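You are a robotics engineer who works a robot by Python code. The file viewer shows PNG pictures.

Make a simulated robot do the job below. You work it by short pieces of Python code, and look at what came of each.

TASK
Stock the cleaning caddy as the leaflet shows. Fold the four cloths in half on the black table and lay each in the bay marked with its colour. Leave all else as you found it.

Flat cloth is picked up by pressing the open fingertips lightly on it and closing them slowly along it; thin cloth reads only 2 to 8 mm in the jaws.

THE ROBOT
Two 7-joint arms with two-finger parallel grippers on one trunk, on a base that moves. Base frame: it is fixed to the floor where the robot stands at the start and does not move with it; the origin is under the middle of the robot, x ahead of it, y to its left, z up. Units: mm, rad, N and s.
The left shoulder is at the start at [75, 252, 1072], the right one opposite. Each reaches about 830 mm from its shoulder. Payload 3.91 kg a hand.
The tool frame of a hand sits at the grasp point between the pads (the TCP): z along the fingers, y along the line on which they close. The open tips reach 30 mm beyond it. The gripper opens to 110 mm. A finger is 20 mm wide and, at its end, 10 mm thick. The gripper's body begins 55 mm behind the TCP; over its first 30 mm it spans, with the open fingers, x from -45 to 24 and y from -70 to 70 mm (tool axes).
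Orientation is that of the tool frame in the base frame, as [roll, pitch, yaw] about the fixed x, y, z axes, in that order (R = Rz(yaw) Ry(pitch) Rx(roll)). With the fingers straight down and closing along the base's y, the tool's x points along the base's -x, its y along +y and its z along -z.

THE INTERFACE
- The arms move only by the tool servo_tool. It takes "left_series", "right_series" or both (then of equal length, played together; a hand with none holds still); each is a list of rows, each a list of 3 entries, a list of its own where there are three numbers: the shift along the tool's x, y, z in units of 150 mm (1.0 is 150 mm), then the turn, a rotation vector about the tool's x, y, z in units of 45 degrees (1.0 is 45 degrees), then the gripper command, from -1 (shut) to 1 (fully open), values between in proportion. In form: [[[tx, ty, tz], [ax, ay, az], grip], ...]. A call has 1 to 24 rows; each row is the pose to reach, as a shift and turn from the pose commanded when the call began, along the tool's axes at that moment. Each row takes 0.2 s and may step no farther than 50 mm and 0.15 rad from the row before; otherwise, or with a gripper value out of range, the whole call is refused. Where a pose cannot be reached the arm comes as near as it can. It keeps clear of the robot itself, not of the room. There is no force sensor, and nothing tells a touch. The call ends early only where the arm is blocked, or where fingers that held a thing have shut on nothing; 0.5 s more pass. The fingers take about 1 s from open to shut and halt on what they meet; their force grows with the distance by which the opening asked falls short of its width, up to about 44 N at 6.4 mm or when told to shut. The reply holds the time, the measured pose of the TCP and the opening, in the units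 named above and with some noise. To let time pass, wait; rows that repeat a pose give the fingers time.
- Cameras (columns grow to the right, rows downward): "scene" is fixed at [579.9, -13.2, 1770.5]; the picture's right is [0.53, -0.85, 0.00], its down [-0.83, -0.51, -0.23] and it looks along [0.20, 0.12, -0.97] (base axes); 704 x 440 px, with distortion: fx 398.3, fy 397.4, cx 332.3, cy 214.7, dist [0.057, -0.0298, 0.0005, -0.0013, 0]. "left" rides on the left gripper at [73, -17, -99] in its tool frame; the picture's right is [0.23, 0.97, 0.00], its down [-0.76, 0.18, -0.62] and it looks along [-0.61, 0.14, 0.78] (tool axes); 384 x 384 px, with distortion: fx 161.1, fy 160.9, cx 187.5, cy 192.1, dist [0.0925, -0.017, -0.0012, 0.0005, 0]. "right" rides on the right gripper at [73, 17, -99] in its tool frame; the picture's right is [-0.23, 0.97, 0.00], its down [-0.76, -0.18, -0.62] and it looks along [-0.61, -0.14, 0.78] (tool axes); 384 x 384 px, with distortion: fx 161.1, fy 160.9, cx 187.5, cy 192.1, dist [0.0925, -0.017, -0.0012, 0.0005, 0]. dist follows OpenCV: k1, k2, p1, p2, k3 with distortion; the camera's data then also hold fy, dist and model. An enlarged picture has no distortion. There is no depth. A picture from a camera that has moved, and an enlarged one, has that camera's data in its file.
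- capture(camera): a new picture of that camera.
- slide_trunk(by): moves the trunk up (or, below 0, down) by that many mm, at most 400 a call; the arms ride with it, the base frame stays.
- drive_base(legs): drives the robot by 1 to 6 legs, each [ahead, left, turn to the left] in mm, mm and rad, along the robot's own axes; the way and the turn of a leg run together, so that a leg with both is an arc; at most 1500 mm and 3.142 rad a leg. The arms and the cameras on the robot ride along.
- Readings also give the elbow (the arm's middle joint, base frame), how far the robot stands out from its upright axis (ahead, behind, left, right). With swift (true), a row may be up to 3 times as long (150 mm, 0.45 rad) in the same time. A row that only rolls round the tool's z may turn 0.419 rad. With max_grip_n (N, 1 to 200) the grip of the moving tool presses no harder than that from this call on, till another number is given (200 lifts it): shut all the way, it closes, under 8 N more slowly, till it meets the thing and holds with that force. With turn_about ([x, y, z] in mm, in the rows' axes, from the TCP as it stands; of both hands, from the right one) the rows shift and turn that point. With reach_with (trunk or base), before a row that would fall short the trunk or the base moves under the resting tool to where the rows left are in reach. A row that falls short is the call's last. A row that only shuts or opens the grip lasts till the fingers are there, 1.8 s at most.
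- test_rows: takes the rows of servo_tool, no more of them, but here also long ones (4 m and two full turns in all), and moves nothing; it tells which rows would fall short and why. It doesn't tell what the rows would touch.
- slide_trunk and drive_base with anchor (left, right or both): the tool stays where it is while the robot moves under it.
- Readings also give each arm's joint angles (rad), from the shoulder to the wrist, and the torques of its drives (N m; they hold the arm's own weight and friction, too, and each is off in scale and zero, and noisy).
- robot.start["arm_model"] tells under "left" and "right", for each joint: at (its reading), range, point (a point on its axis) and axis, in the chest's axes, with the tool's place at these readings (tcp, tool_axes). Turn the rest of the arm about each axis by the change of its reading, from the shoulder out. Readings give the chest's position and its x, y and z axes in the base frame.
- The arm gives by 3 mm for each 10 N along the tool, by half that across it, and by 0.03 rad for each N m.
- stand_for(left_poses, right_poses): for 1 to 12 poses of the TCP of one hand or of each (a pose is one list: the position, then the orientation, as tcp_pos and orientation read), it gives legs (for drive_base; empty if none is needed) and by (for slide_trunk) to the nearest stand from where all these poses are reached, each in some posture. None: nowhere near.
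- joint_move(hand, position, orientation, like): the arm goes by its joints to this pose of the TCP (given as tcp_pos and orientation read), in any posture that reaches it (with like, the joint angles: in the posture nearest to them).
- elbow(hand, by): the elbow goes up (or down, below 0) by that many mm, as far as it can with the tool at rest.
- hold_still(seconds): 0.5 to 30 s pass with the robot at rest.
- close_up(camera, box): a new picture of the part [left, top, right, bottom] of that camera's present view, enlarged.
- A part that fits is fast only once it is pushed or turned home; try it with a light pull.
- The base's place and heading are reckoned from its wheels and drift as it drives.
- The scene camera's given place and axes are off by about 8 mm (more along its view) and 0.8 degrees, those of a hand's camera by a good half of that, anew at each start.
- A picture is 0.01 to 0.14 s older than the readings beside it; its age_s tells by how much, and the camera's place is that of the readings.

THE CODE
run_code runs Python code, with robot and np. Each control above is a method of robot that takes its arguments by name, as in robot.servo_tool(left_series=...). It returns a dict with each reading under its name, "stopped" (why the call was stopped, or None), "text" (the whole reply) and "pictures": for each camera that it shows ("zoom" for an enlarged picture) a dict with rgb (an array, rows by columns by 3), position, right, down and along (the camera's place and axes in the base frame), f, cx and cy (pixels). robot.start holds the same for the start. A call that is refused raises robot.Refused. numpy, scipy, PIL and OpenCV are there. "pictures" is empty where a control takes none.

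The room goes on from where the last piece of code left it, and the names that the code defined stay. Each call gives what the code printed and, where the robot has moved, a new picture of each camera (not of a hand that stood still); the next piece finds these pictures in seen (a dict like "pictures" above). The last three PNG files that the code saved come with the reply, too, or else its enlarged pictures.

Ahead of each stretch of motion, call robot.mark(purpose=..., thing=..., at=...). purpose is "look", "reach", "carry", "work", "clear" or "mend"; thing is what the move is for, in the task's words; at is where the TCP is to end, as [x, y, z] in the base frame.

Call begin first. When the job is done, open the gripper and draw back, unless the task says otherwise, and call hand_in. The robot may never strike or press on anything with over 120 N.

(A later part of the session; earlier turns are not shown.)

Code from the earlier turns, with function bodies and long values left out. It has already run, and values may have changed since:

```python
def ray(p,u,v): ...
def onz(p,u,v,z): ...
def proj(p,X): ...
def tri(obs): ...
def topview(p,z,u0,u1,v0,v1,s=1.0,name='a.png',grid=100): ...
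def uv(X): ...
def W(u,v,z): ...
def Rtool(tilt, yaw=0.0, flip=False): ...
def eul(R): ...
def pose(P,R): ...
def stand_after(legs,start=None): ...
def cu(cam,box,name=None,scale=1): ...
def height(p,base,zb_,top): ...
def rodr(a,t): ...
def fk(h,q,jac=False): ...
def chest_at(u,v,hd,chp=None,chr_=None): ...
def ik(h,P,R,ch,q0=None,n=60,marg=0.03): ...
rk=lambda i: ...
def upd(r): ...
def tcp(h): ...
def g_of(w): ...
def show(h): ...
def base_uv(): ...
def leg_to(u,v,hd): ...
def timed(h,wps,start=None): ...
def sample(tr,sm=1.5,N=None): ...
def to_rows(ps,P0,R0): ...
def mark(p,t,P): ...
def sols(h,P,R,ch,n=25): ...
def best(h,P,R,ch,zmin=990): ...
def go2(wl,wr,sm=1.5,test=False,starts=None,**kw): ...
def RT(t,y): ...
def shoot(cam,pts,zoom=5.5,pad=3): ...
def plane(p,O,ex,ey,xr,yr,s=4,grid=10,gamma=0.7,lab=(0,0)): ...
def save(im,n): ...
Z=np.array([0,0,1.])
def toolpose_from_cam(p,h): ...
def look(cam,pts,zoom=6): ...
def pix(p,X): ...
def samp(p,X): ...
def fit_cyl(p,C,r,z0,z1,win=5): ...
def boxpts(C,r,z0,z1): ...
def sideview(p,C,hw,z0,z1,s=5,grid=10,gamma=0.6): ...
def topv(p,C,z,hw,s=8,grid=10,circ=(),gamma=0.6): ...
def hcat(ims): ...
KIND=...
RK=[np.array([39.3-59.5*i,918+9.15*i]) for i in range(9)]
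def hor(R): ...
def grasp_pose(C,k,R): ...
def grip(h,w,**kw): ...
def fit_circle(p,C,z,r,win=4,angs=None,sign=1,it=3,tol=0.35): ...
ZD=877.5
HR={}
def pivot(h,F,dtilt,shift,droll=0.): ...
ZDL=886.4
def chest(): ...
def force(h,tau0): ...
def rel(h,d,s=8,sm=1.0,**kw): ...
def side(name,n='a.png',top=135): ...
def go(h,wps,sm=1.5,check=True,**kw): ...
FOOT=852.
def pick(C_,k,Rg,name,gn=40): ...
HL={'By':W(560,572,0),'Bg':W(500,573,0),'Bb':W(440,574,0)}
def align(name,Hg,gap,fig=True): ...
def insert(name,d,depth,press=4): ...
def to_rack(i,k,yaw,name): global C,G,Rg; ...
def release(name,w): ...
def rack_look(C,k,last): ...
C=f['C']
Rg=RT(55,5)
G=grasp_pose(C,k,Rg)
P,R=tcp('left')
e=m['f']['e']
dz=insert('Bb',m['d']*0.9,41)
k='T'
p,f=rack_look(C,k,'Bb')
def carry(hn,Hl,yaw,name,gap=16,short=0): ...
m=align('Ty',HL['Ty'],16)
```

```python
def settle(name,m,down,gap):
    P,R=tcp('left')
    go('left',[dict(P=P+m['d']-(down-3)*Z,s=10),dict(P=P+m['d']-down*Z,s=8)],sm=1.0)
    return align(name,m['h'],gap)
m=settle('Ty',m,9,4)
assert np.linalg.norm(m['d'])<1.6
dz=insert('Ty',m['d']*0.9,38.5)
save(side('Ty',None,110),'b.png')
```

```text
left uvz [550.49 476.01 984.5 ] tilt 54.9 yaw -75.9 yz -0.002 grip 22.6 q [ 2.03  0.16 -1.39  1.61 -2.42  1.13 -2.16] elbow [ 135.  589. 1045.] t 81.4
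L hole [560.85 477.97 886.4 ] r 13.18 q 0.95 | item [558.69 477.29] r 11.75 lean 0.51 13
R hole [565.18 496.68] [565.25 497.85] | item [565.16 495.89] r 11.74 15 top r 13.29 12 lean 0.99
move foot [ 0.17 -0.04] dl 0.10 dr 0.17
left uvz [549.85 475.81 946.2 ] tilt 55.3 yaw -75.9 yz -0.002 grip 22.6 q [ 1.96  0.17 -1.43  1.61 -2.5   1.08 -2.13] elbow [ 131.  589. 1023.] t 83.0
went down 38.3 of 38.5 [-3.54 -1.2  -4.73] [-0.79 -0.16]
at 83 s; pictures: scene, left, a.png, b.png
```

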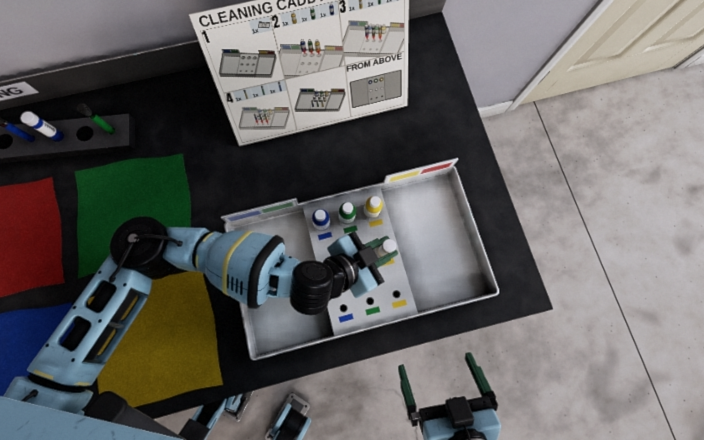

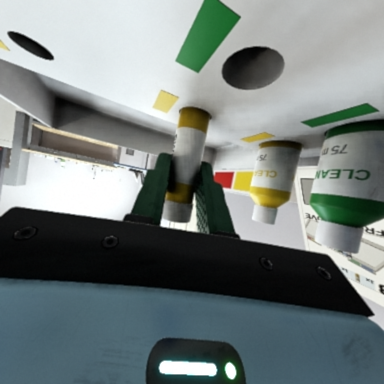

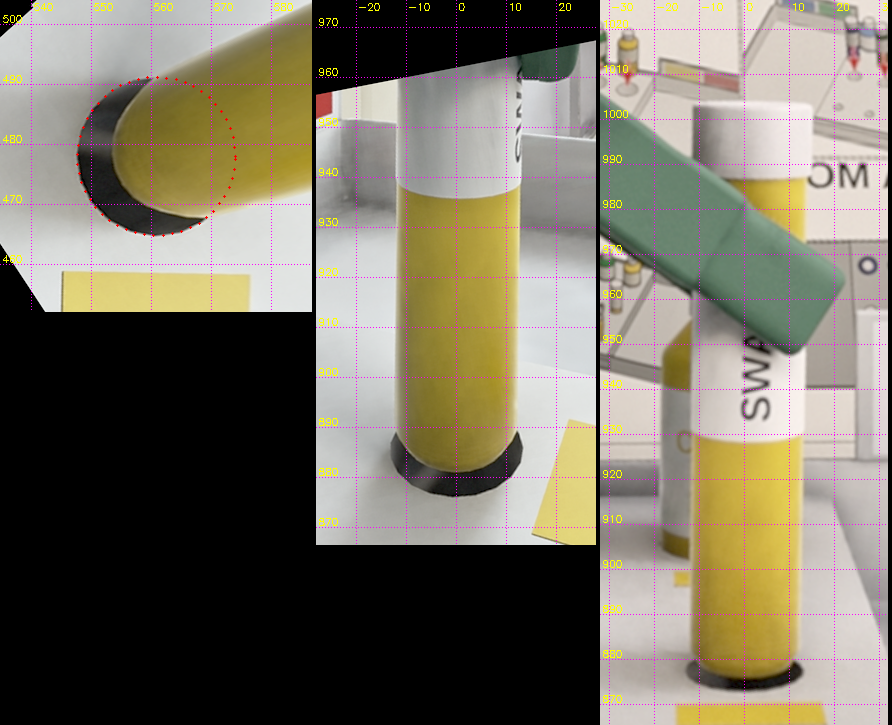

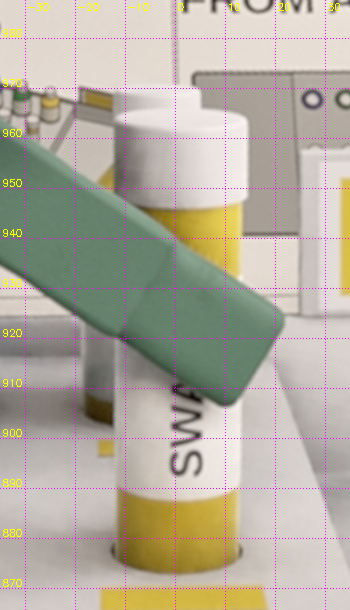

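```python
release('yellow swab tube',35)
k='T';to_rack(8,k,15,'green swab tube')
p,f=rack_look(C,k,'Ty')
```

```text
left uvz [550.07 475.88 942.1 ] tilt 54.6 yaw -75.8 yz -0.005 grip 34.4 q [ 1.96  0.17 -1.44  1.61 -2.49  1.08 -2.13] elbow [ 131.  588. 1022.] t 83.6
left uvz [-420.61  935.91  949.1 ] tilt 55.3 yaw 14.8 yz 0.002 grip 34.4 q [ 1.93  1.97 -1.54  1.29 -1.98  0.57 -2.49] elbow [-375.  478. 1092.] t 90.6
{'off': -0.03, 'r': 11.58, 'lean': -0.85, 'n': 15, 'D': 181.3} -> [-433.79  992.23    0.  ]
at 91 s; pictures: scene, left, a.png
```

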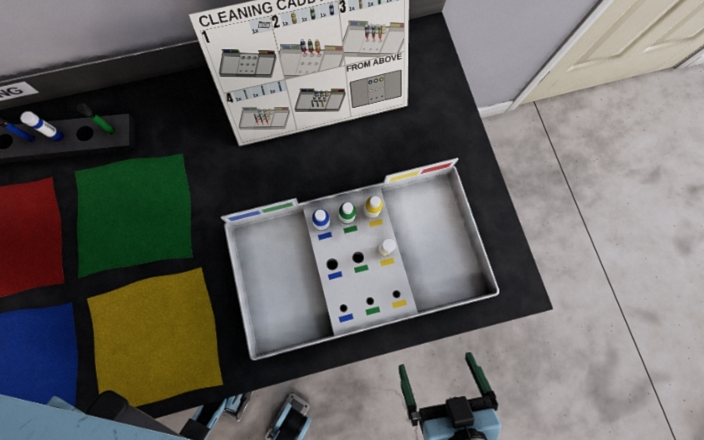

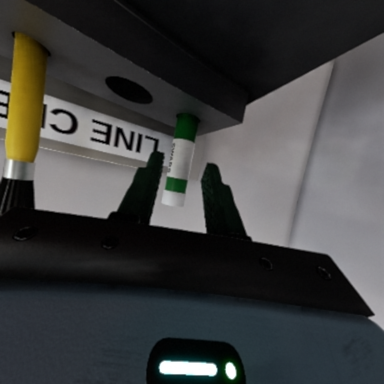

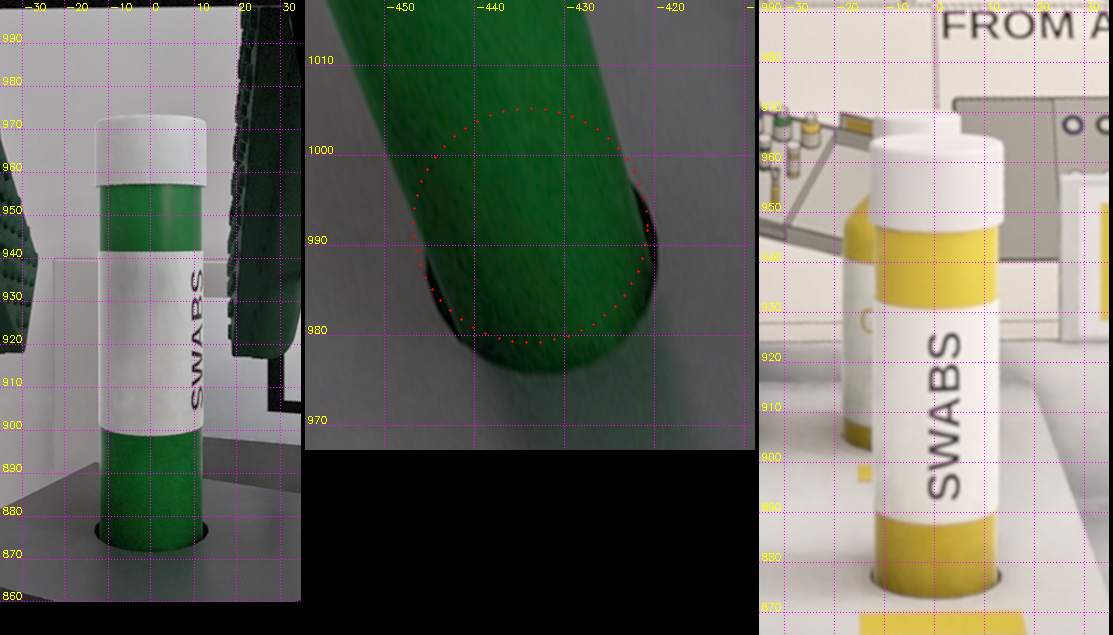

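```python
HL['Tg']=W(502,478,0)
pick(f['C'],k,Rg,'green swab tube',gn=35)
carry('Tg',HL['Tg'],-73,'green swab tube',gap=15)
m=align('Tg',HL['Tg'],13)
```

```text
left uvz [-432.17  984.82  944.8 ] tilt 55.1 yaw 14.8 yz -0.004 grip 34.4 q [ 1.92  1.78 -1.53  0.97 -1.76  0.54 -2.75] elbow [-344.  531. 1081.] t 91.9
left uvz [-431.96  984.6   944.6 ] tilt 55.1 yaw 14.8 yz -0.004 grip 22.6 q [ 1.92  1.78 -1.53  0.97 -1.76  0.54 -2.75] elbow [-344.  531. 1081.] t 92.5
left uvz [496.82 479.69 997.  ] tilt 55.0 yaw -72.7 yz -0.005 grip 22.6 q [ 2.01  0.28 -1.35  1.83 -2.45  1.27 -2.07] elbow [ 103.  612. 1043.] t 100.1
L hole [502.59 478.68 886.4 ] r 13.14 q 1.00 | item [505.11 481.03] r 11.95 lean 0.44 7
R hole [505.32 497.88] [505.56 497.98] | item [511.74 500.59] r 12.14 6 top r 12.84 2 lean 0.10
move foot [-6.3  -3.94] dl 1.18 dr -6.60
at 100 s; pictures: scene, left, a.png
```

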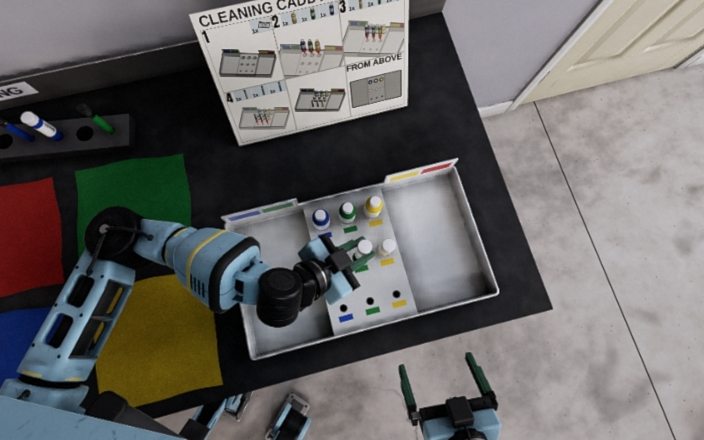

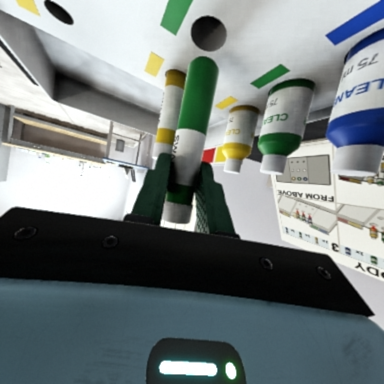

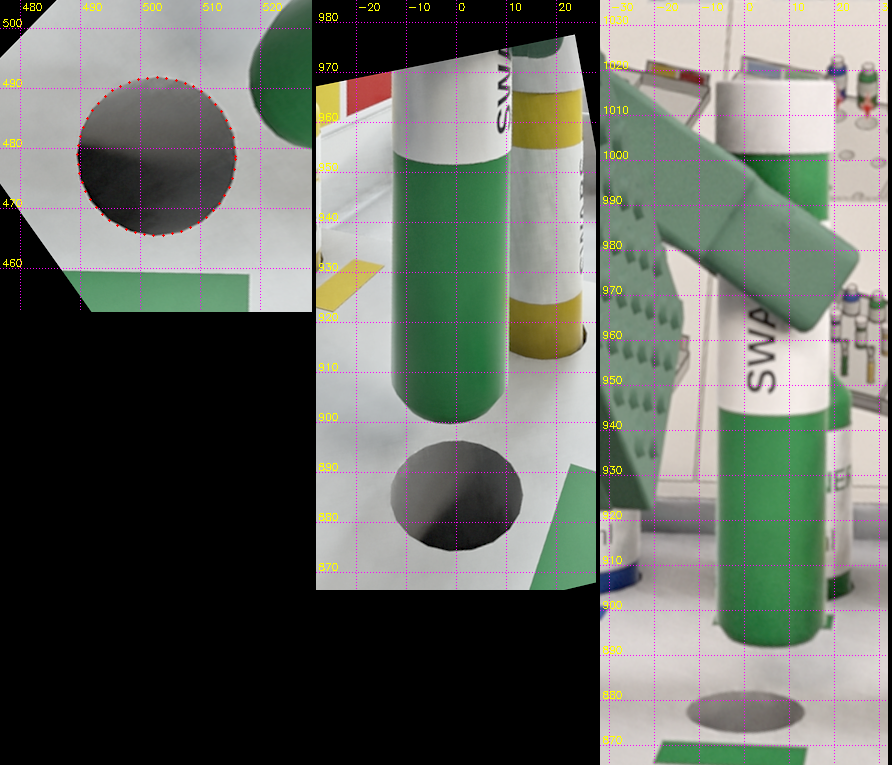

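```python
m=settle('Tg',m,14,4)
assert np.linalg.norm(m['d'])<1.6
import shutil;shutil.copy('a.png','c.png')
dz=insert('Tg',m['d']*0.9,38.5)
assert dz>36.5
release('green swab tube',35)
k='T';to_rack(2,k,-8,'blue swab tube')
p,f=rack_look(C,k,'Tg')
```

```text
left uvz [490.3  475.94 982.6 ] tilt 55.0 yaw -72.7 yz -0.005 grip 22.6 q [ 1.99  0.29 -1.37  1.87 -2.48  1.27 -2.04] elbow [  99.  613. 1035.] t 101.0
L hole [503.16 478.88 886.4 ] r 13.22 q 0.91 | item [498.47 477.58] r 11.51 lean -0.53 15
R hole [505.32 497.88] [505.44 497.98] | item [504.31 496.99] r 11.94 12 top r 13.34 15 lean 0.50
move foot [ 1.21 -0.17] dl 0.63 dr 1.19
left uvz [490.58 475.79 945.2 ] tilt 55.4 yaw -72.8 yz -0.007 grip 22.6 q [ 1.92  0.3  -1.42  1.87 -2.57  1.23 -2.01] elbow [  95.  612. 1013.] t 102.7
went down 37.4 of 38.5 [ 0.27 -0.71 -6.88] [-0.81  0.01]
left uvz [491.01 475.93 940.1 ] tilt 55.1 yaw -72.8 yz -0.002 grip 34.4 q [ 1.92  0.3  -1.42  1.87 -2.58  1.23 -2.01] elbow [  96.  611. 1011.] t 103.3
left uvz [-88.07 878.45 948.5 ] tilt 54.7 yaw -8.2 yz -0.002 grip 34.4 q [ 1.79  1.8  -1.34  2.   -2.41  0.9  -1.95] elbow [-345.  528. 1094.] t 108.4
{'off': -0.0, 'r': 11.83, 'lean': 0.34, 'n': 15, 'D': 182.1} -> [-80.32 936.34   0.  ]
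at 108 s; pictures: scene, left, c.png, a.png
```

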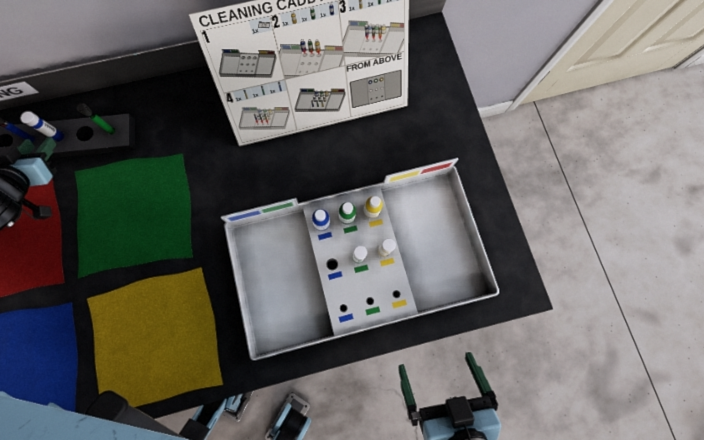

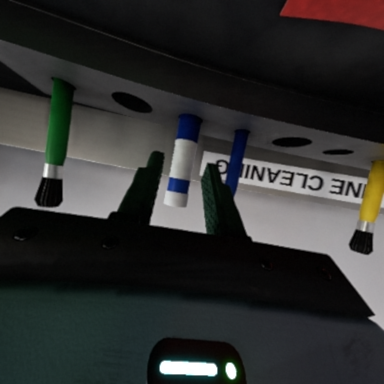

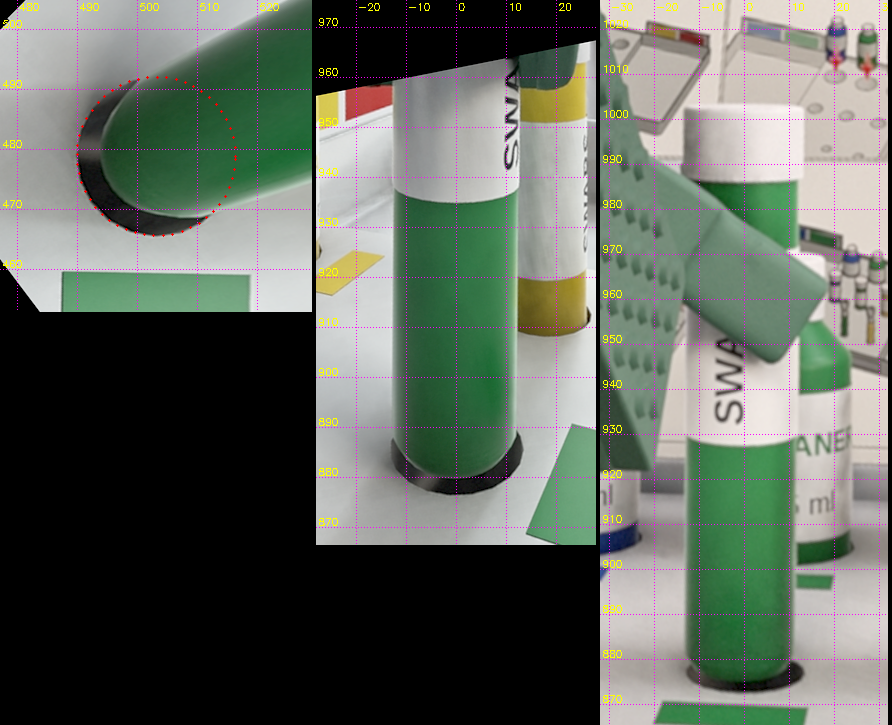

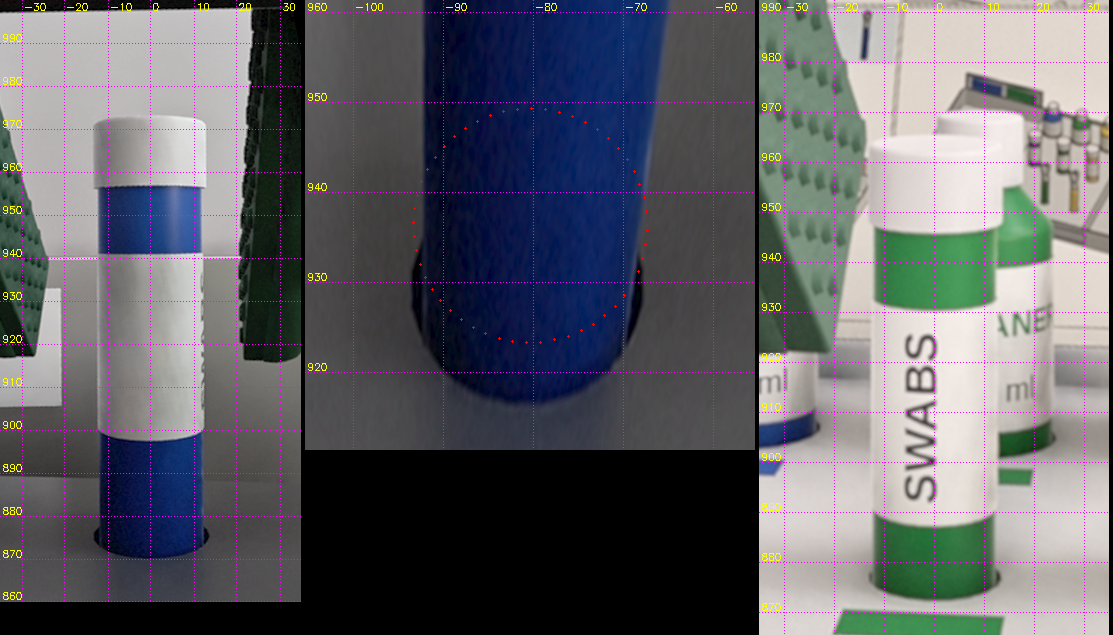

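```python
HL['Tb']=W(445,479,0)
pick(f['C']-1.2*f['d'],k,Rg,'blue swab tube',gn=35)
carry('Tb',HL['Tb'],-72,'blue swab tube',gap=15)
m=align('Tb',HL['Tb'],13)
```

```text
left uvz [-81.24 926.96 945.4 ] tilt 54.8 yaw -7.6 yz 0.007 grip 34.4 q [ 1.77  1.68 -1.3   1.81 -2.38  0.88 -2.04] elbow [-321.  558. 1082.] t 109.7
left uvz [-81.38 926.97 945.5 ] tilt 54.8 yaw -7.8 yz 0.007 grip 22.6 q [ 1.77  1.68 -1.3   1.81 -2.38  0.88 -2.04] elbow [-321.  558. 1082.] t 110.6
left uvz [437.06 476.43 994.1 ] tilt 55.2 yaw -72.0 yz 0.002 grip 22.6 q [ 2.    0.41 -1.36  2.07 -2.47  1.36 -1.98] elbow [  66.  632. 1043.] t 116.7
L hole [444.47 479.58 886.4 ] r 13.12 q 1.00 | item [445.37 477.84] r 11.95 lean 0.74 10
R hole [445.36 499.03] [445.62 498.48] | item [449.79 498.18] r 12.19 10 top r 12.19 4 lean 0.31
move foot [-4.23  0.28] dl -1.96 dr -4.04
at 117 s; pictures: scene, left, a.png
```

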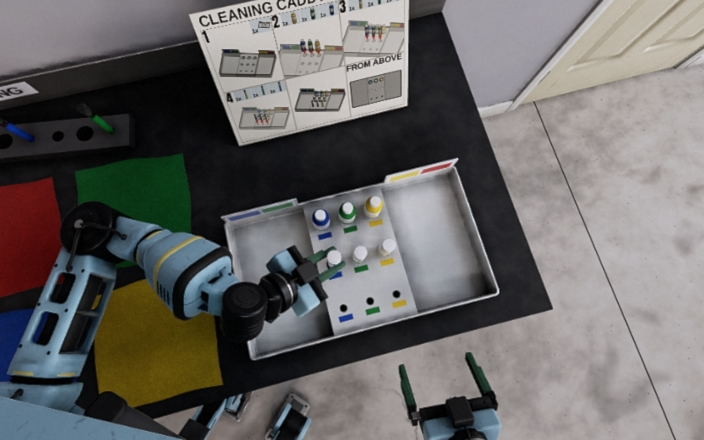

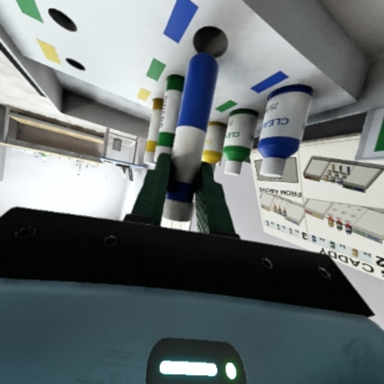

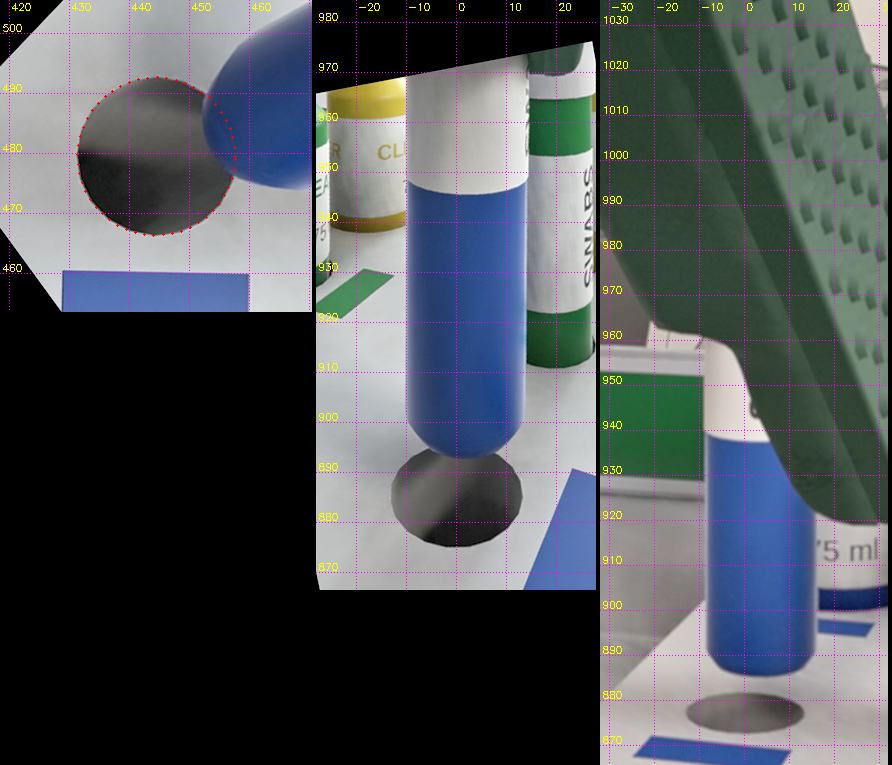

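```python
m=settle('Tb',m,9,4)
shutil.copy('a.png','c.png')
assert np.linalg.norm(m['d'])<1.6
dz=insert('Tb',m['d']*0.9,38)
assert dz>36
release('blue swab tube',35)
k='P';KIND['P'].update(zf=(882,910),w=27);to_rack(6,k,4,'yellow brush')
p,f=rack_look(C,k,'Tb')
```

```text
left uvz [432.75 476.73 985.1 ] tilt 55.3 yaw -72.0 yz 0.002 grip 22.6 q [ 1.99  0.42 -1.37  2.09 -2.49  1.35 -1.97] elbow [  62.  634. 1037.] t 117.6
L hole [444.85 479.6  886.4 ] r 13.19 q 0.95 | item [441.02 478.28] r 11.56 lean -0.6 14
R hole [445.36 499.03] [445.5  499.23] | item [444.83 498.58] r 11.94 12 top r 12.39 4 lean 1.72
move foot [0.97 0.06] dl 0.33 dr 0.96
left uvz [433.04 477.01 946.9 ] tilt 55.7 yaw -72.1 yz -0.000 grip 22.6 q [ 1.92  0.43 -1.42  2.09 -2.59  1.31 -1.94] elbow [  56.  633. 1014.] t 119.2
went down 38.2 of 38.0 [ 0.45 -0.89 -6.72] [-0.59  0.22]
left uvz [433.32 477.15 942.7 ] tilt 55.3 yaw -72.0 yz 0.005 grip 34.4 q [ 1.91  0.43 -1.43  2.09 -2.6   1.31 -1.95] elbow [  56.  632. 1012.] t 119.8
left uvz [-313.44  913.42  944.  ] tilt 55.0 yaw 4.0 yz -0.002 grip 28.5 q [ 1.9   2.02 -1.52  1.62 -2.13  0.59 -2.33] elbow [-380.  464. 1099.] t 125.8
{'off': -0.0, 'r': 7.24, 'lean': -0.5, 'n': 13, 'D': 183.2} -> [-316.24  973.11    0.  ]
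at 126 s; pictures: scene, left, c.png, a.png
```

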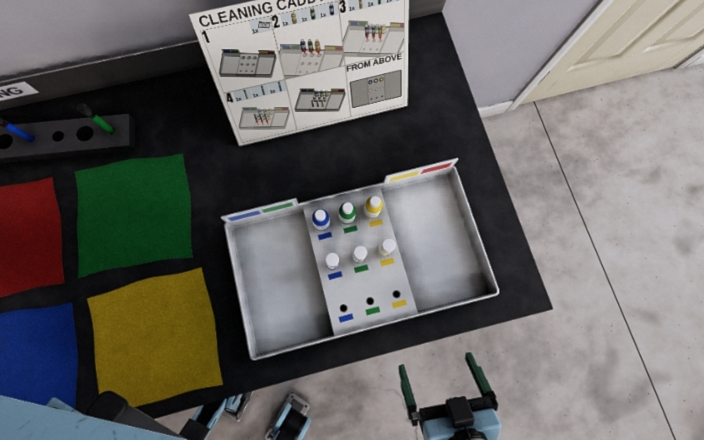

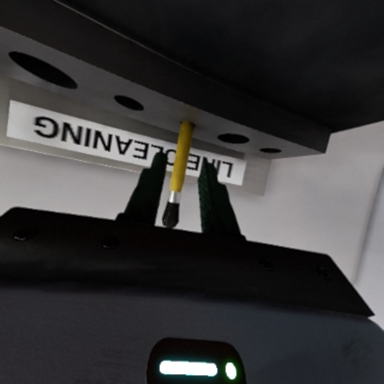

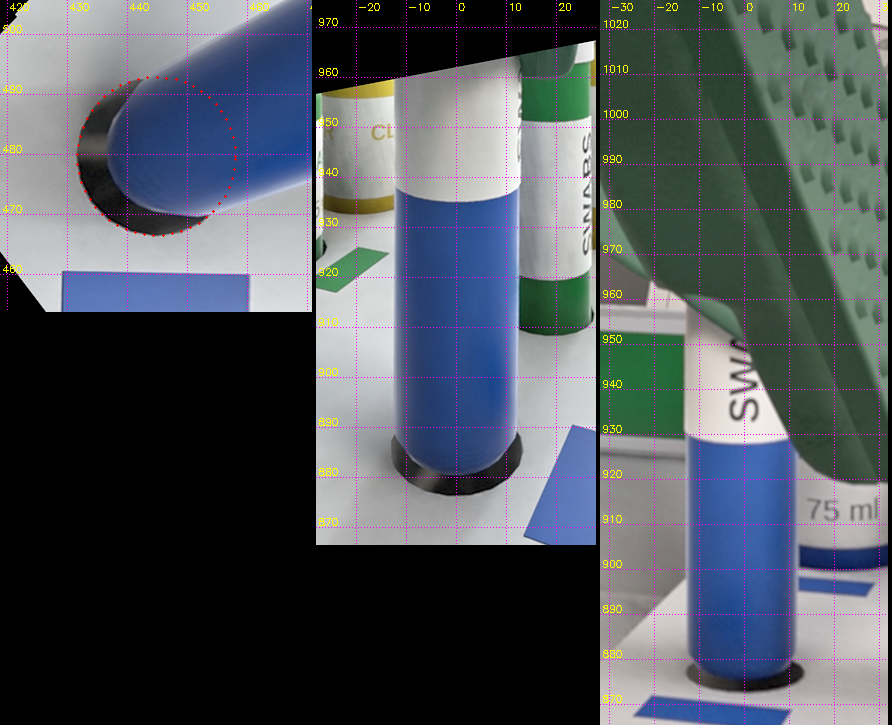

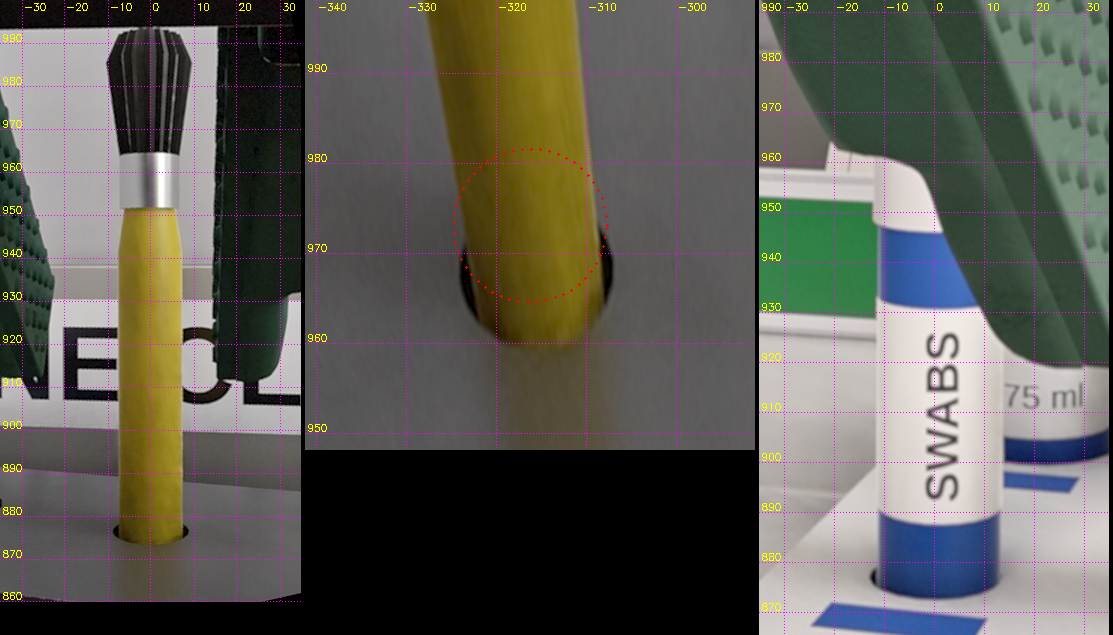

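```python
KIND['P'].update(zg=930,r=7.3)
HL.update(Py=W(559,382,0),Pg=W(501,383,0),Pb=W(443,384,0))
pick(f['C']-0.5*f['d'],k,Rg,'yellow brush',gn=35)
carry('Py',HL['Py'],-81,'yellow brush',gap=16)
m=align('Py',HL['Py'],14)
```

```text
left uvz [-315.89  964.67  935.5 ] tilt 55.0 yaw 4.1 yz -0.001 grip 28.5 q [ 1.9   1.86 -1.53  1.38 -2.03  0.56 -2.46] elbow [-359.  508. 1088.] t 127.0
left uvz [-315.89  964.67  935.6 ] tilt 55.0 yaw 4.1 yz -0.001 grip 13.6 q [ 1.9   1.86 -1.53  1.38 -2.03  0.56 -2.46] elbow [-359.  508. 1088.] t 127.9
left uvz [550.59 380.53 985.5 ] tilt 54.9 yaw -81.1 yz -0.005 grip 13.6 q [ 2.05  0.03 -1.42  1.67 -2.45  1.19 -2.06] elbow [ 168.  559. 1050.] t 135.7
L hole [558.59 383.34 886.4 ] r 8.60 q 1.00 | item [559.06 380.37] r 7.14 lean 0.34 15
R hole [564.   400.02] [564.17 399.49] | item [567.61 396.82] r 7.15 15 top r 7.3 9 lean 0.81
move foot [-3.54  2.17] dl -2.99 dr -3.72
at 136 s; pictures: scene, left, a.png
```

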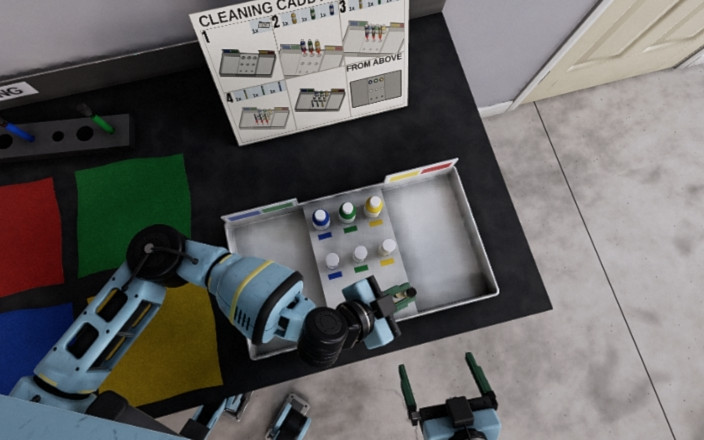

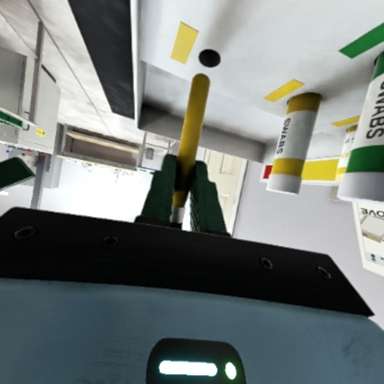

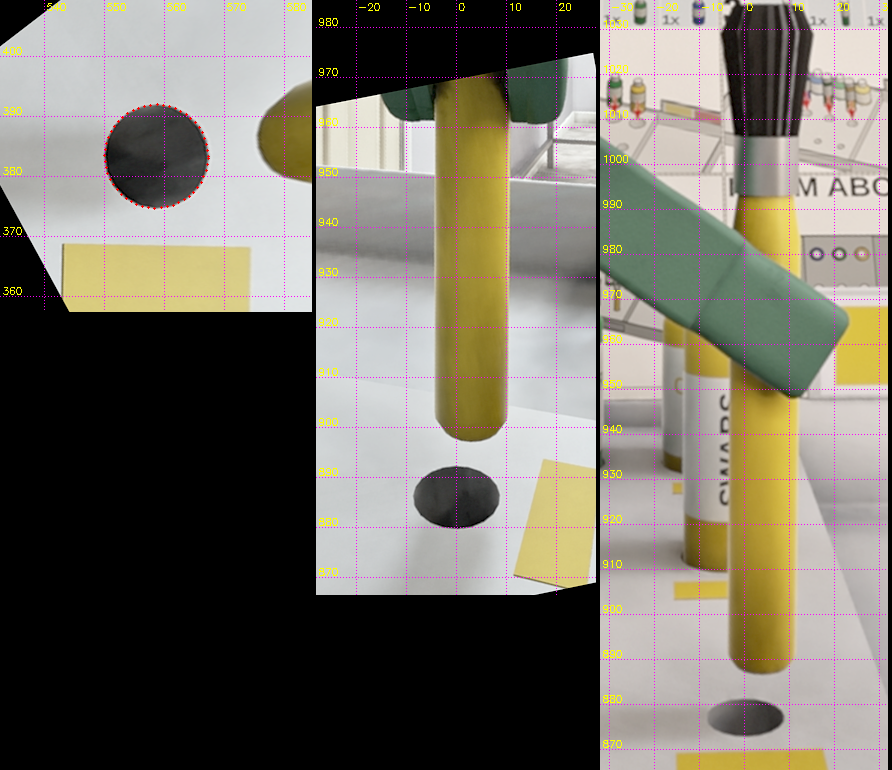

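```python
m=settle('Py',m,10.5,4)
shutil.copy('a.png','c.png')
assert np.linalg.norm(m['d'])<1.6
dz=insert('Py',m['d']*0.9,38)
assert dz>36
release('yellow brush',31)
def to_rack(i,k,yaw,name):
    global C,Rg,G
    C=W(*RK[i],0);Rg=RT(55,yaw);G=grasp_pose(C,k,Rg);P,R=tcp('left');u,v,z=uv(P)
    pre=G-50*hor(Rg)+4*Z
    wps=[dict(P=P-30*hor(R)+24*Z,s=18),dict(P=P-75*hor(R)+(1020-z)*Z,s=40),dict(P=W(350,540,1035),R=RT(55,-62)),dict(P=W(140,745,1030),R=RT(55,-32),w=KIND[k]['w']),
         dict(P=pre-40*hor(Rg)+40*Z,R=Rg),dict(P=pre,s=35)]
    mark('reach',name,G)
    return go('left',wps)
k='P';to_rack(0,k,-12,'green brush')
def rack_look(C,k,last):
    K=KIND[k];p=look('left',boxpts(C,K['rh']+10,868,995),zoom=4.5)
    f=fit_cyl(p,C,K['r'],*K['zf']);f=fit_cyl(p,f['C'],K['r'],*K['zf'],win=2.5);print({a:b for a,b in f.items() if a not in'Ced'},'->',uv(f['C']))
    save(hcat([sideview(p,f['C'],35,860,1000,s=4.3),topv(p,f['C'],877,25,s=9,circ=[(f['C'],K['rh'])]),side(last,None,125)]),'a.png');return p,f
p,f=rack_look(C,k,'Py')
```

```text
left uvz [546.67 382.45 974.5 ] tilt 54.8 yaw -81.1 yz -0.006 grip 13.6 q [ 2.03  0.04 -1.44  1.69 -2.47  1.19 -2.05] elbow [ 165.  562. 1044.] t 136.8
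L hole [559.21 383.38 886.4 ] r 8.64 q 1.00 | item [555.09 382.41] r 7.19 lean 0.13 15
R hole [564.   400.02] [564.08 399.89] | item [563.4  398.84] r 7.2 15 top r 7.1 15 lean 0.67
move foot [0.65 0.08] dl 0.09 dr 0.64
left uvz [546.47 382.81 936.8 ] tilt 55.3 yaw -81.2 yz -0.004 grip 13.6 q [ 1.97  0.05 -1.49  1.69 -2.56  1.15 -2.01] elbow [ 161.  562. 1022.] t 138.6
went down 37.7 of 38.0 [ 0.04 -1.35 -6.22] [-0.79  0.29]
left uvz [547.52 382.15 932.7 ] tilt 54.8 yaw -81.1 yz 0.001 grip 31.6 q [ 1.97  0.04 -1.5   1.68 -2.55  1.15 -2.02] elbow [ 162.  560. 1021.] t 139.4
left uvz [ 25.79 861.12 937.3 ] tilt 54.9 yaw -12.2 yz -0.006 grip 28.5 q [ 1.71  1.54 -1.23  2.05 -2.52  1.11 -1.83] elbow [-290.  587. 1066.] t 144.2
{'off': 0.01, 'r': 7.24, 'lean': -0.23, 'n': 15, 'D': 182.3} -> [ 37.74 918.23   0.  ]
at 144 s; pictures: scene, left, c.png, a.png
```

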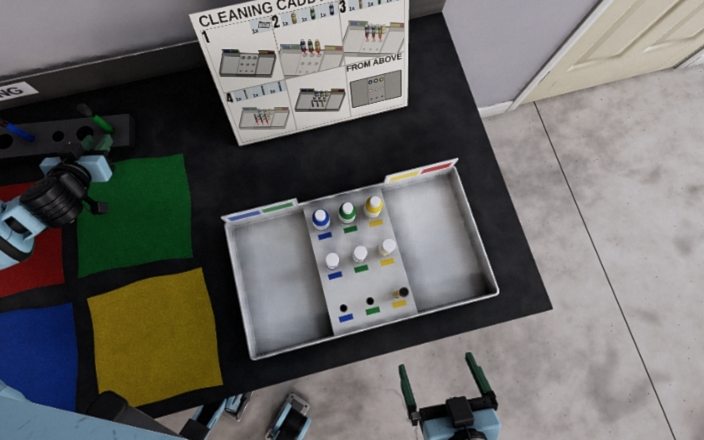

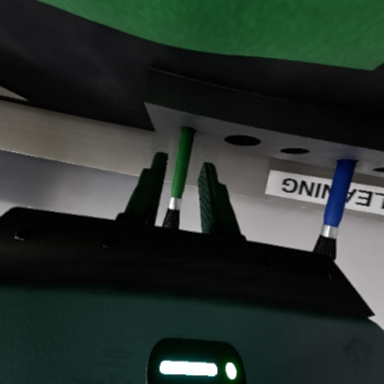

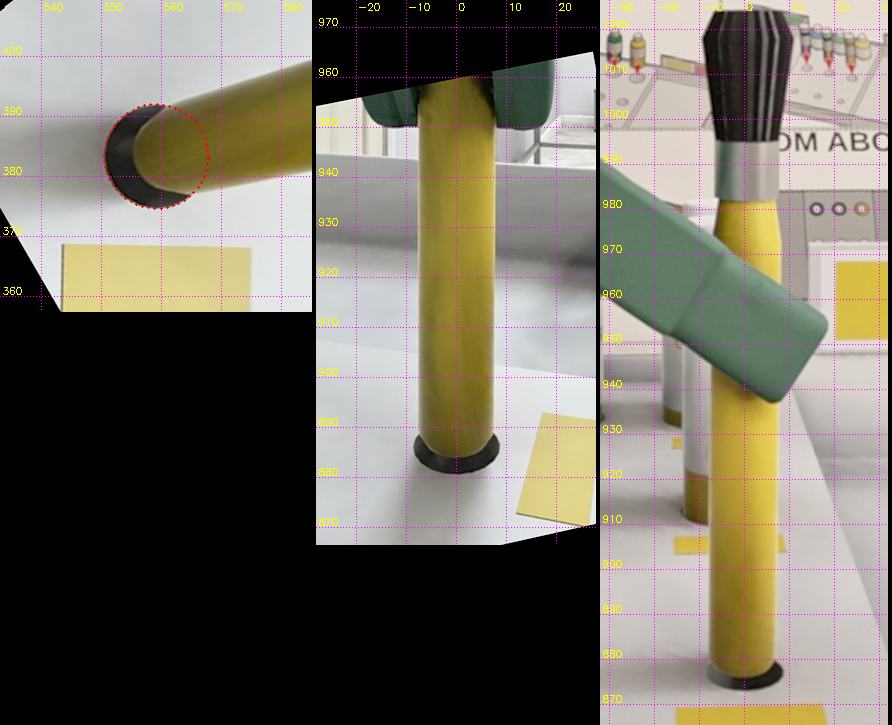

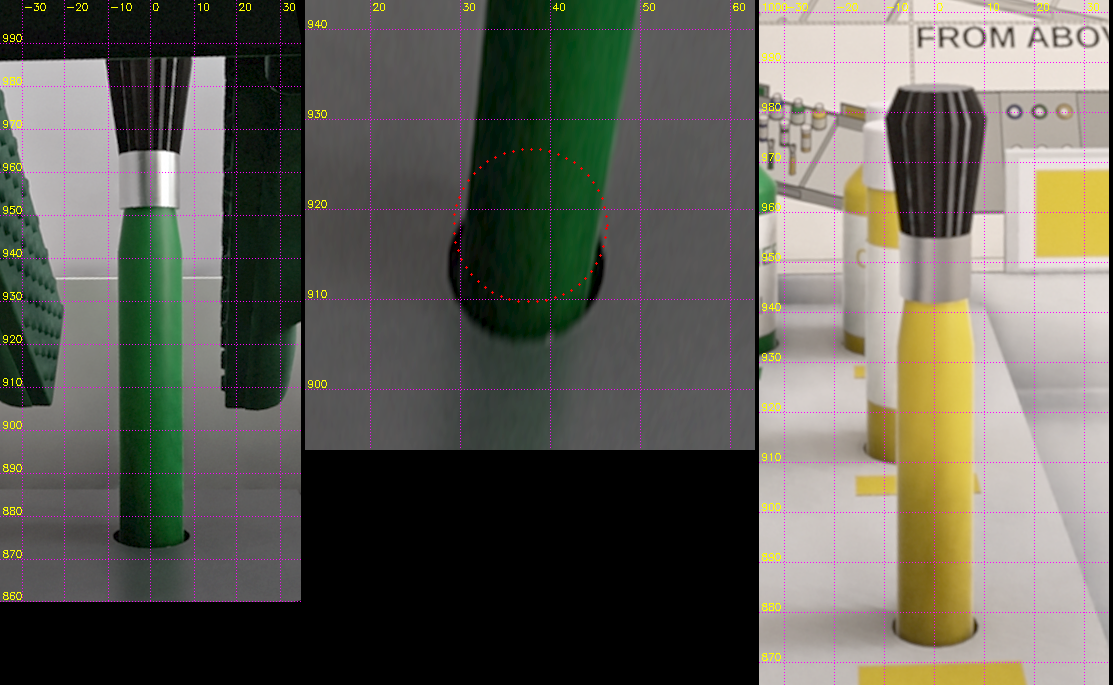

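```python
HL.update(Pg=W(500.5,384.5,0),Pb=W(442,385.5,0))
pick(f['C']-1.5*f['d'],k,Rg,'green brush',gn=35)
carry('Pg',HL['Pg'],-80,'green brush',gap=16,short=2.5)
m=align('Pg',HL['Pg'],14)
```

```text
left uvz [ 36.26 908.28 935.9 ] tilt 55.0 yaw -11.9 yz 0.005 grip 28.5 q [ 1.83  1.45 -1.33  1.85 -2.5   1.05 -1.93] elbow [-265.  606. 1059.] t 145.6
left uvz [ 36.12 908.28 936.  ] tilt 55.0 yaw -11.9 yz 0.005 grip 13.3 q [ 1.83  1.45 -1.33  1.85 -2.5   1.05 -1.93] elbow [-265.  606. 1059.] t 146.8
left uvz [491.77 384.81 986.4 ] tilt 55.0 yaw -79.9 yz -0.005 grip 13.3 q [ 2.06  0.16 -1.44  1.93 -2.46  1.29 -1.94] elbow [ 137.  588. 1055.] t 152.7
L hole [499.92 384.19 886.4 ] r 8.56 q 1.00 | item [500.2  384.97] r 6.99 lean -0.0 8
R hole [503.91 401.09] [504.08 400.78] | item [506.59 402.21] r 7.25 15 top r 5.85 2 lean -1.14
move foot [-2.85 -1.5 ] dl 0.68 dr -3.02
at 153 s; pictures: scene, left, a.png
```

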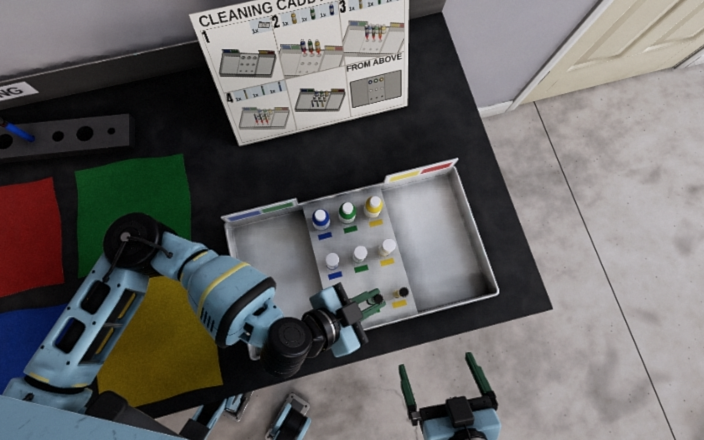

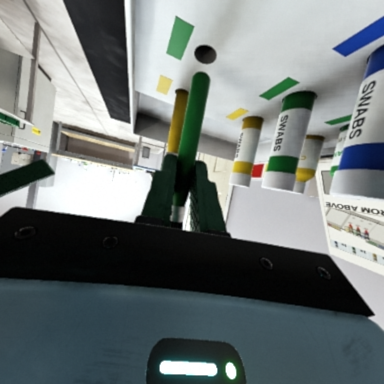

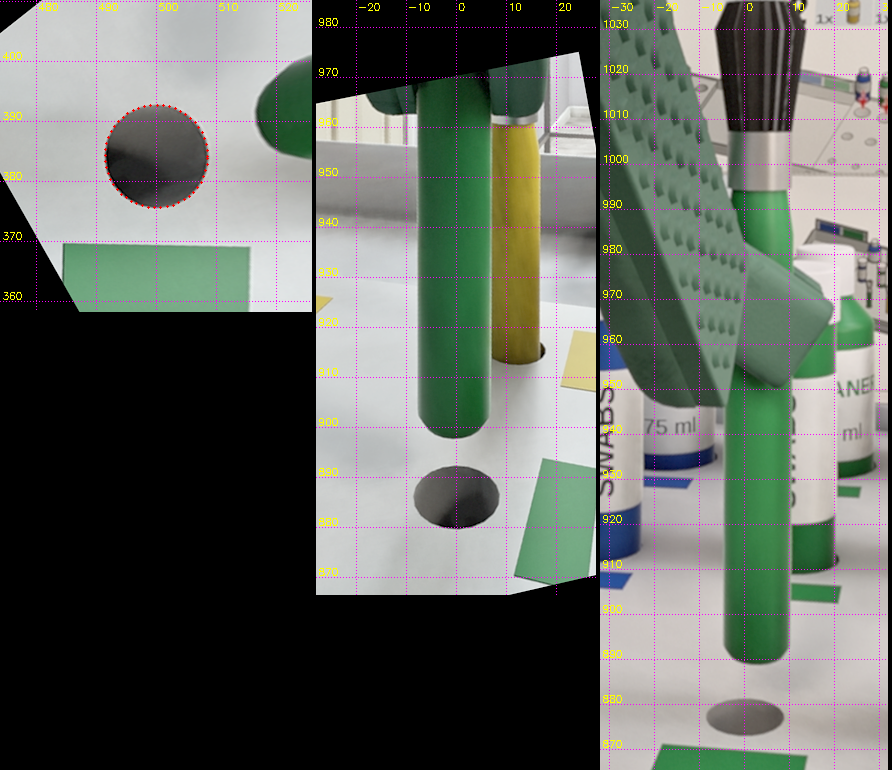

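```python
m=settle('Pg',m,11.5,4)
shutil.copy('a.png','c.png')
assert np.linalg.norm(m['d'])<1.6
dz=insert('Pg',m['d']*0.9,38)
assert dz>36
release('green brush',31)
k='P';to_rack(3,k,-6,'blue brush')
p,f=rack_look(C,k,'Pg')
```

```text
left uvz [489.13 383.53 975.1 ] tilt 55.0 yaw -79.9 yz -0.006 grip 13.3 q [ 2.04  0.16 -1.46  1.94 -2.49  1.29 -1.93] elbow [ 136.  588. 1048.] t 153.6
L hole [500.53 384.16 886.4 ] r 8.61 q 1.00 | item [497.63 383.44] r 7.04 lean -0.44 15
R hole [503.91 401.09] [503.98 400.97] | item [503.78 400.79] r 7.25 15 top r 5.3 4 lean 1.99
move foot [0.55 0.06] dl 0.08 dr 0.55
left uvz [489.88 382.31 937.3 ] tilt 55.4 yaw -80.0 yz -0.009 grip 13.6 q [ 1.97  0.17 -1.52  1.93 -2.59  1.25 -1.9 ] elbow [ 132.  589. 1024.] t 155.2
went down 37.8 of 38.0 [ 0.96 -1.63 -6.56] [ 0.26 -1.28]
left uvz [489.76 383.58 933.  ] tilt 55.0 yaw -80.0 yz -0.005 grip 30.7 q [ 1.97  0.17 -1.52  1.93 -2.59  1.25 -1.9 ] elbow [ 132.  588. 1023.] t 155.9
left uvz [-147.33  885.5   942.5 ] tilt 55.2 yaw -5.9 yz -0.001 grip 27.6 q [ 1.92  1.9  -1.5   1.95 -2.39  0.8  -2.03] elbow [-364.  499. 1091.] t 161.7
{'off': -0.01, 'r': 7.24, 'lean': -0.2, 'n': 15, 'D': 184.3} -> [-139.44  945.46    0.  ]
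at 162 s; pictures: scene, left, c.png, a.png
```

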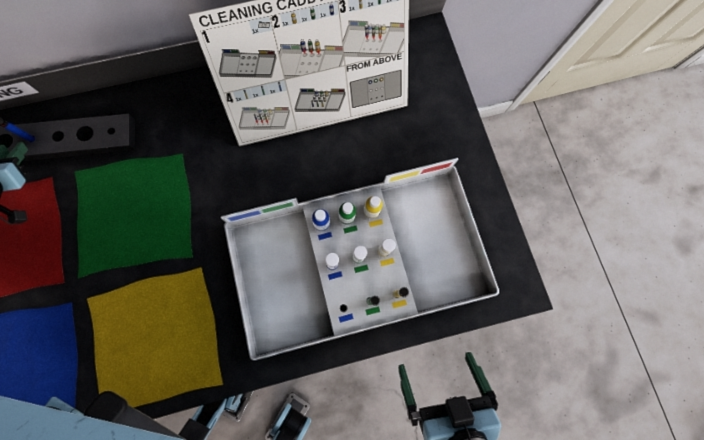

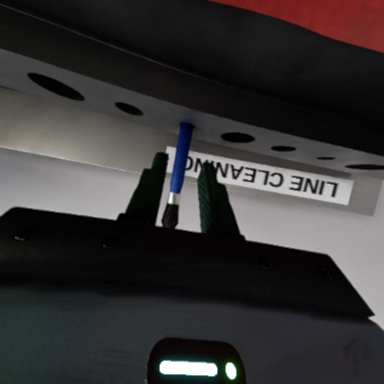

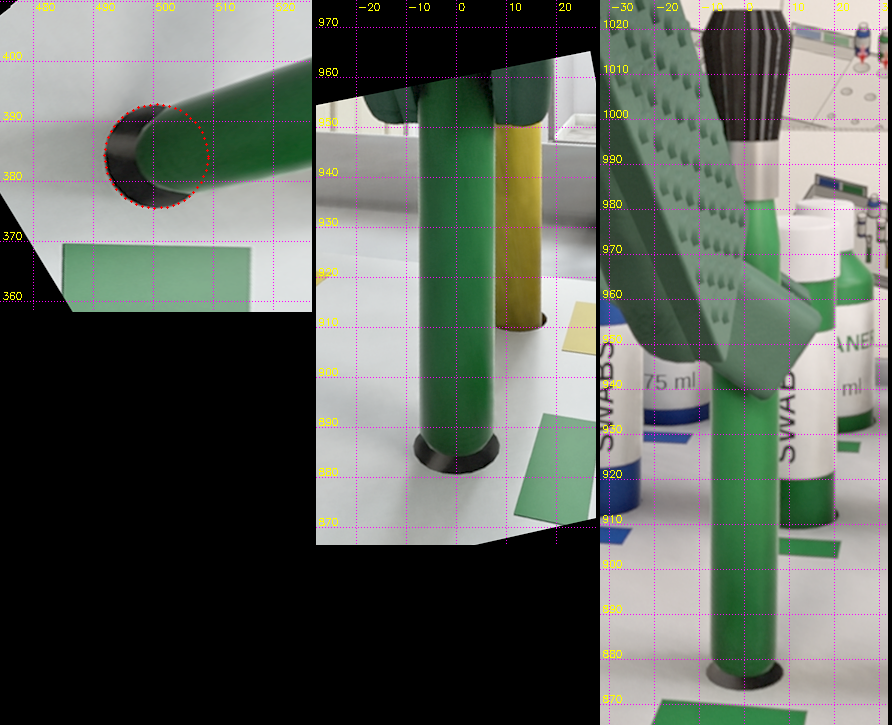

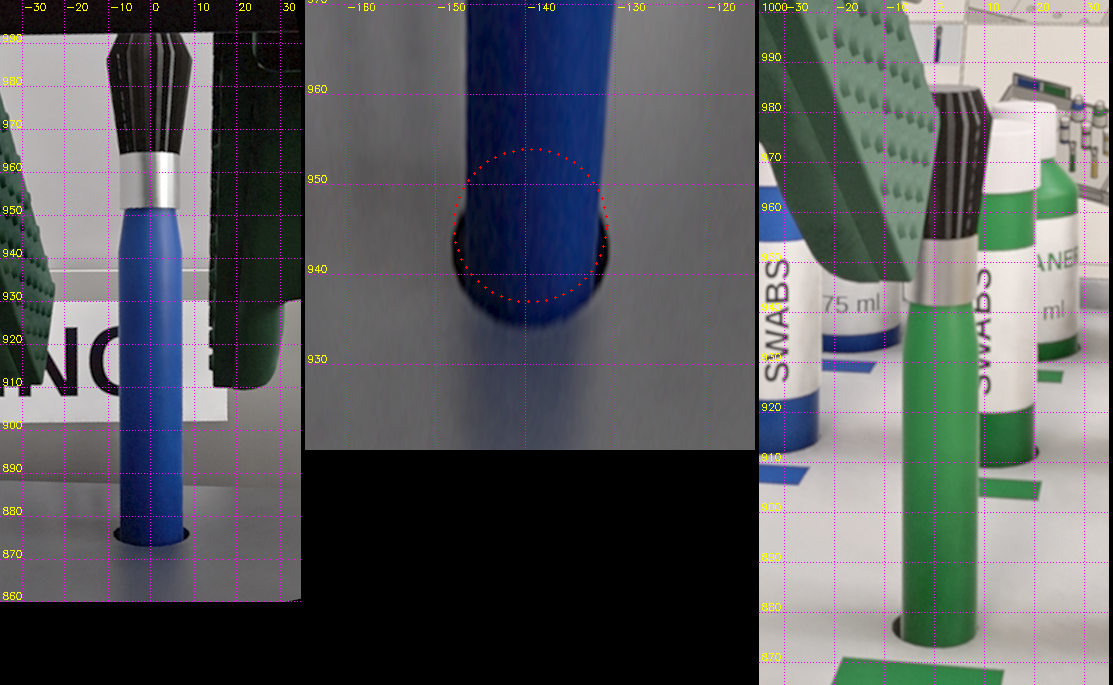

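```python
pick(f['C']-1.2*f['d'],k,Rg,'blue brush',gn=35)
Rp=RT(55,-79);P,R=tcp('left');Gp=grasp_pose(HL['Pb'],'P',Rp);hov=Gp+(ZDL+16-FOOT)*Z-2.5*hor(Rp);zt=Gp[2]+128
mark('carry','blue brush',Gp)
go('left',[dict(P=P+32*Z,s=11),dict(P=P+62*Z,s=22),dict(P=P-60*hor(R)+100*Z,s=40),dict(P=W(120,755,zt),R=RT(55,-35)),dict(P=W(310,560,zt),R=RT(55,-60)),
   dict(P=hov-45*hor(Rp)+(zt-hov[2]-25)*Z,R=Rp),dict(P=hov+20*Z-10*hor(Rp),s=35),dict(P=hov,s=20)])
m=align('Pb',HL['Pb'],14)
```

```text
left uvz [-139.77  935.42  935.4 ] tilt 55.1 yaw -5.9 yz -0.001 grip 27.6 q [ 1.89  1.76 -1.47  1.75 -2.35  0.75 -2.1 ] elbow [-340.  536. 1084.] t 162.8
left uvz [-140.33  935.43  935.7 ] tilt 55.2 yaw -5.9 yz -0.001 grip 13.3 q [ 1.89  1.77 -1.47  1.75 -2.34  0.75 -2.1 ] elbow [-340.  536. 1085.] t 163.7
left uvz [431.98 383.46 985.6 ] tilt 54.9 yaw -78.7 yz 0.002 grip 13.3 q [ 2.05  0.26 -1.44  2.15 -2.48  1.41 -1.85] elbow [ 110.  608. 1054.] t 170.3
L hole [442.16 385.09 886.4 ] r 8.57 q 1.00 | item [440.27 384.2 ] r 6.99 lean 1.61 10
R hole [443.68 402.16] [443.95 401.86] | item [445.36 402.54] r 7.3 15 top r 7.3 4 lean -3.68
move foot [-2.41 -0.42] dl -0.30 dr -2.41
at 170 s; pictures: scene, left, a.png
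```

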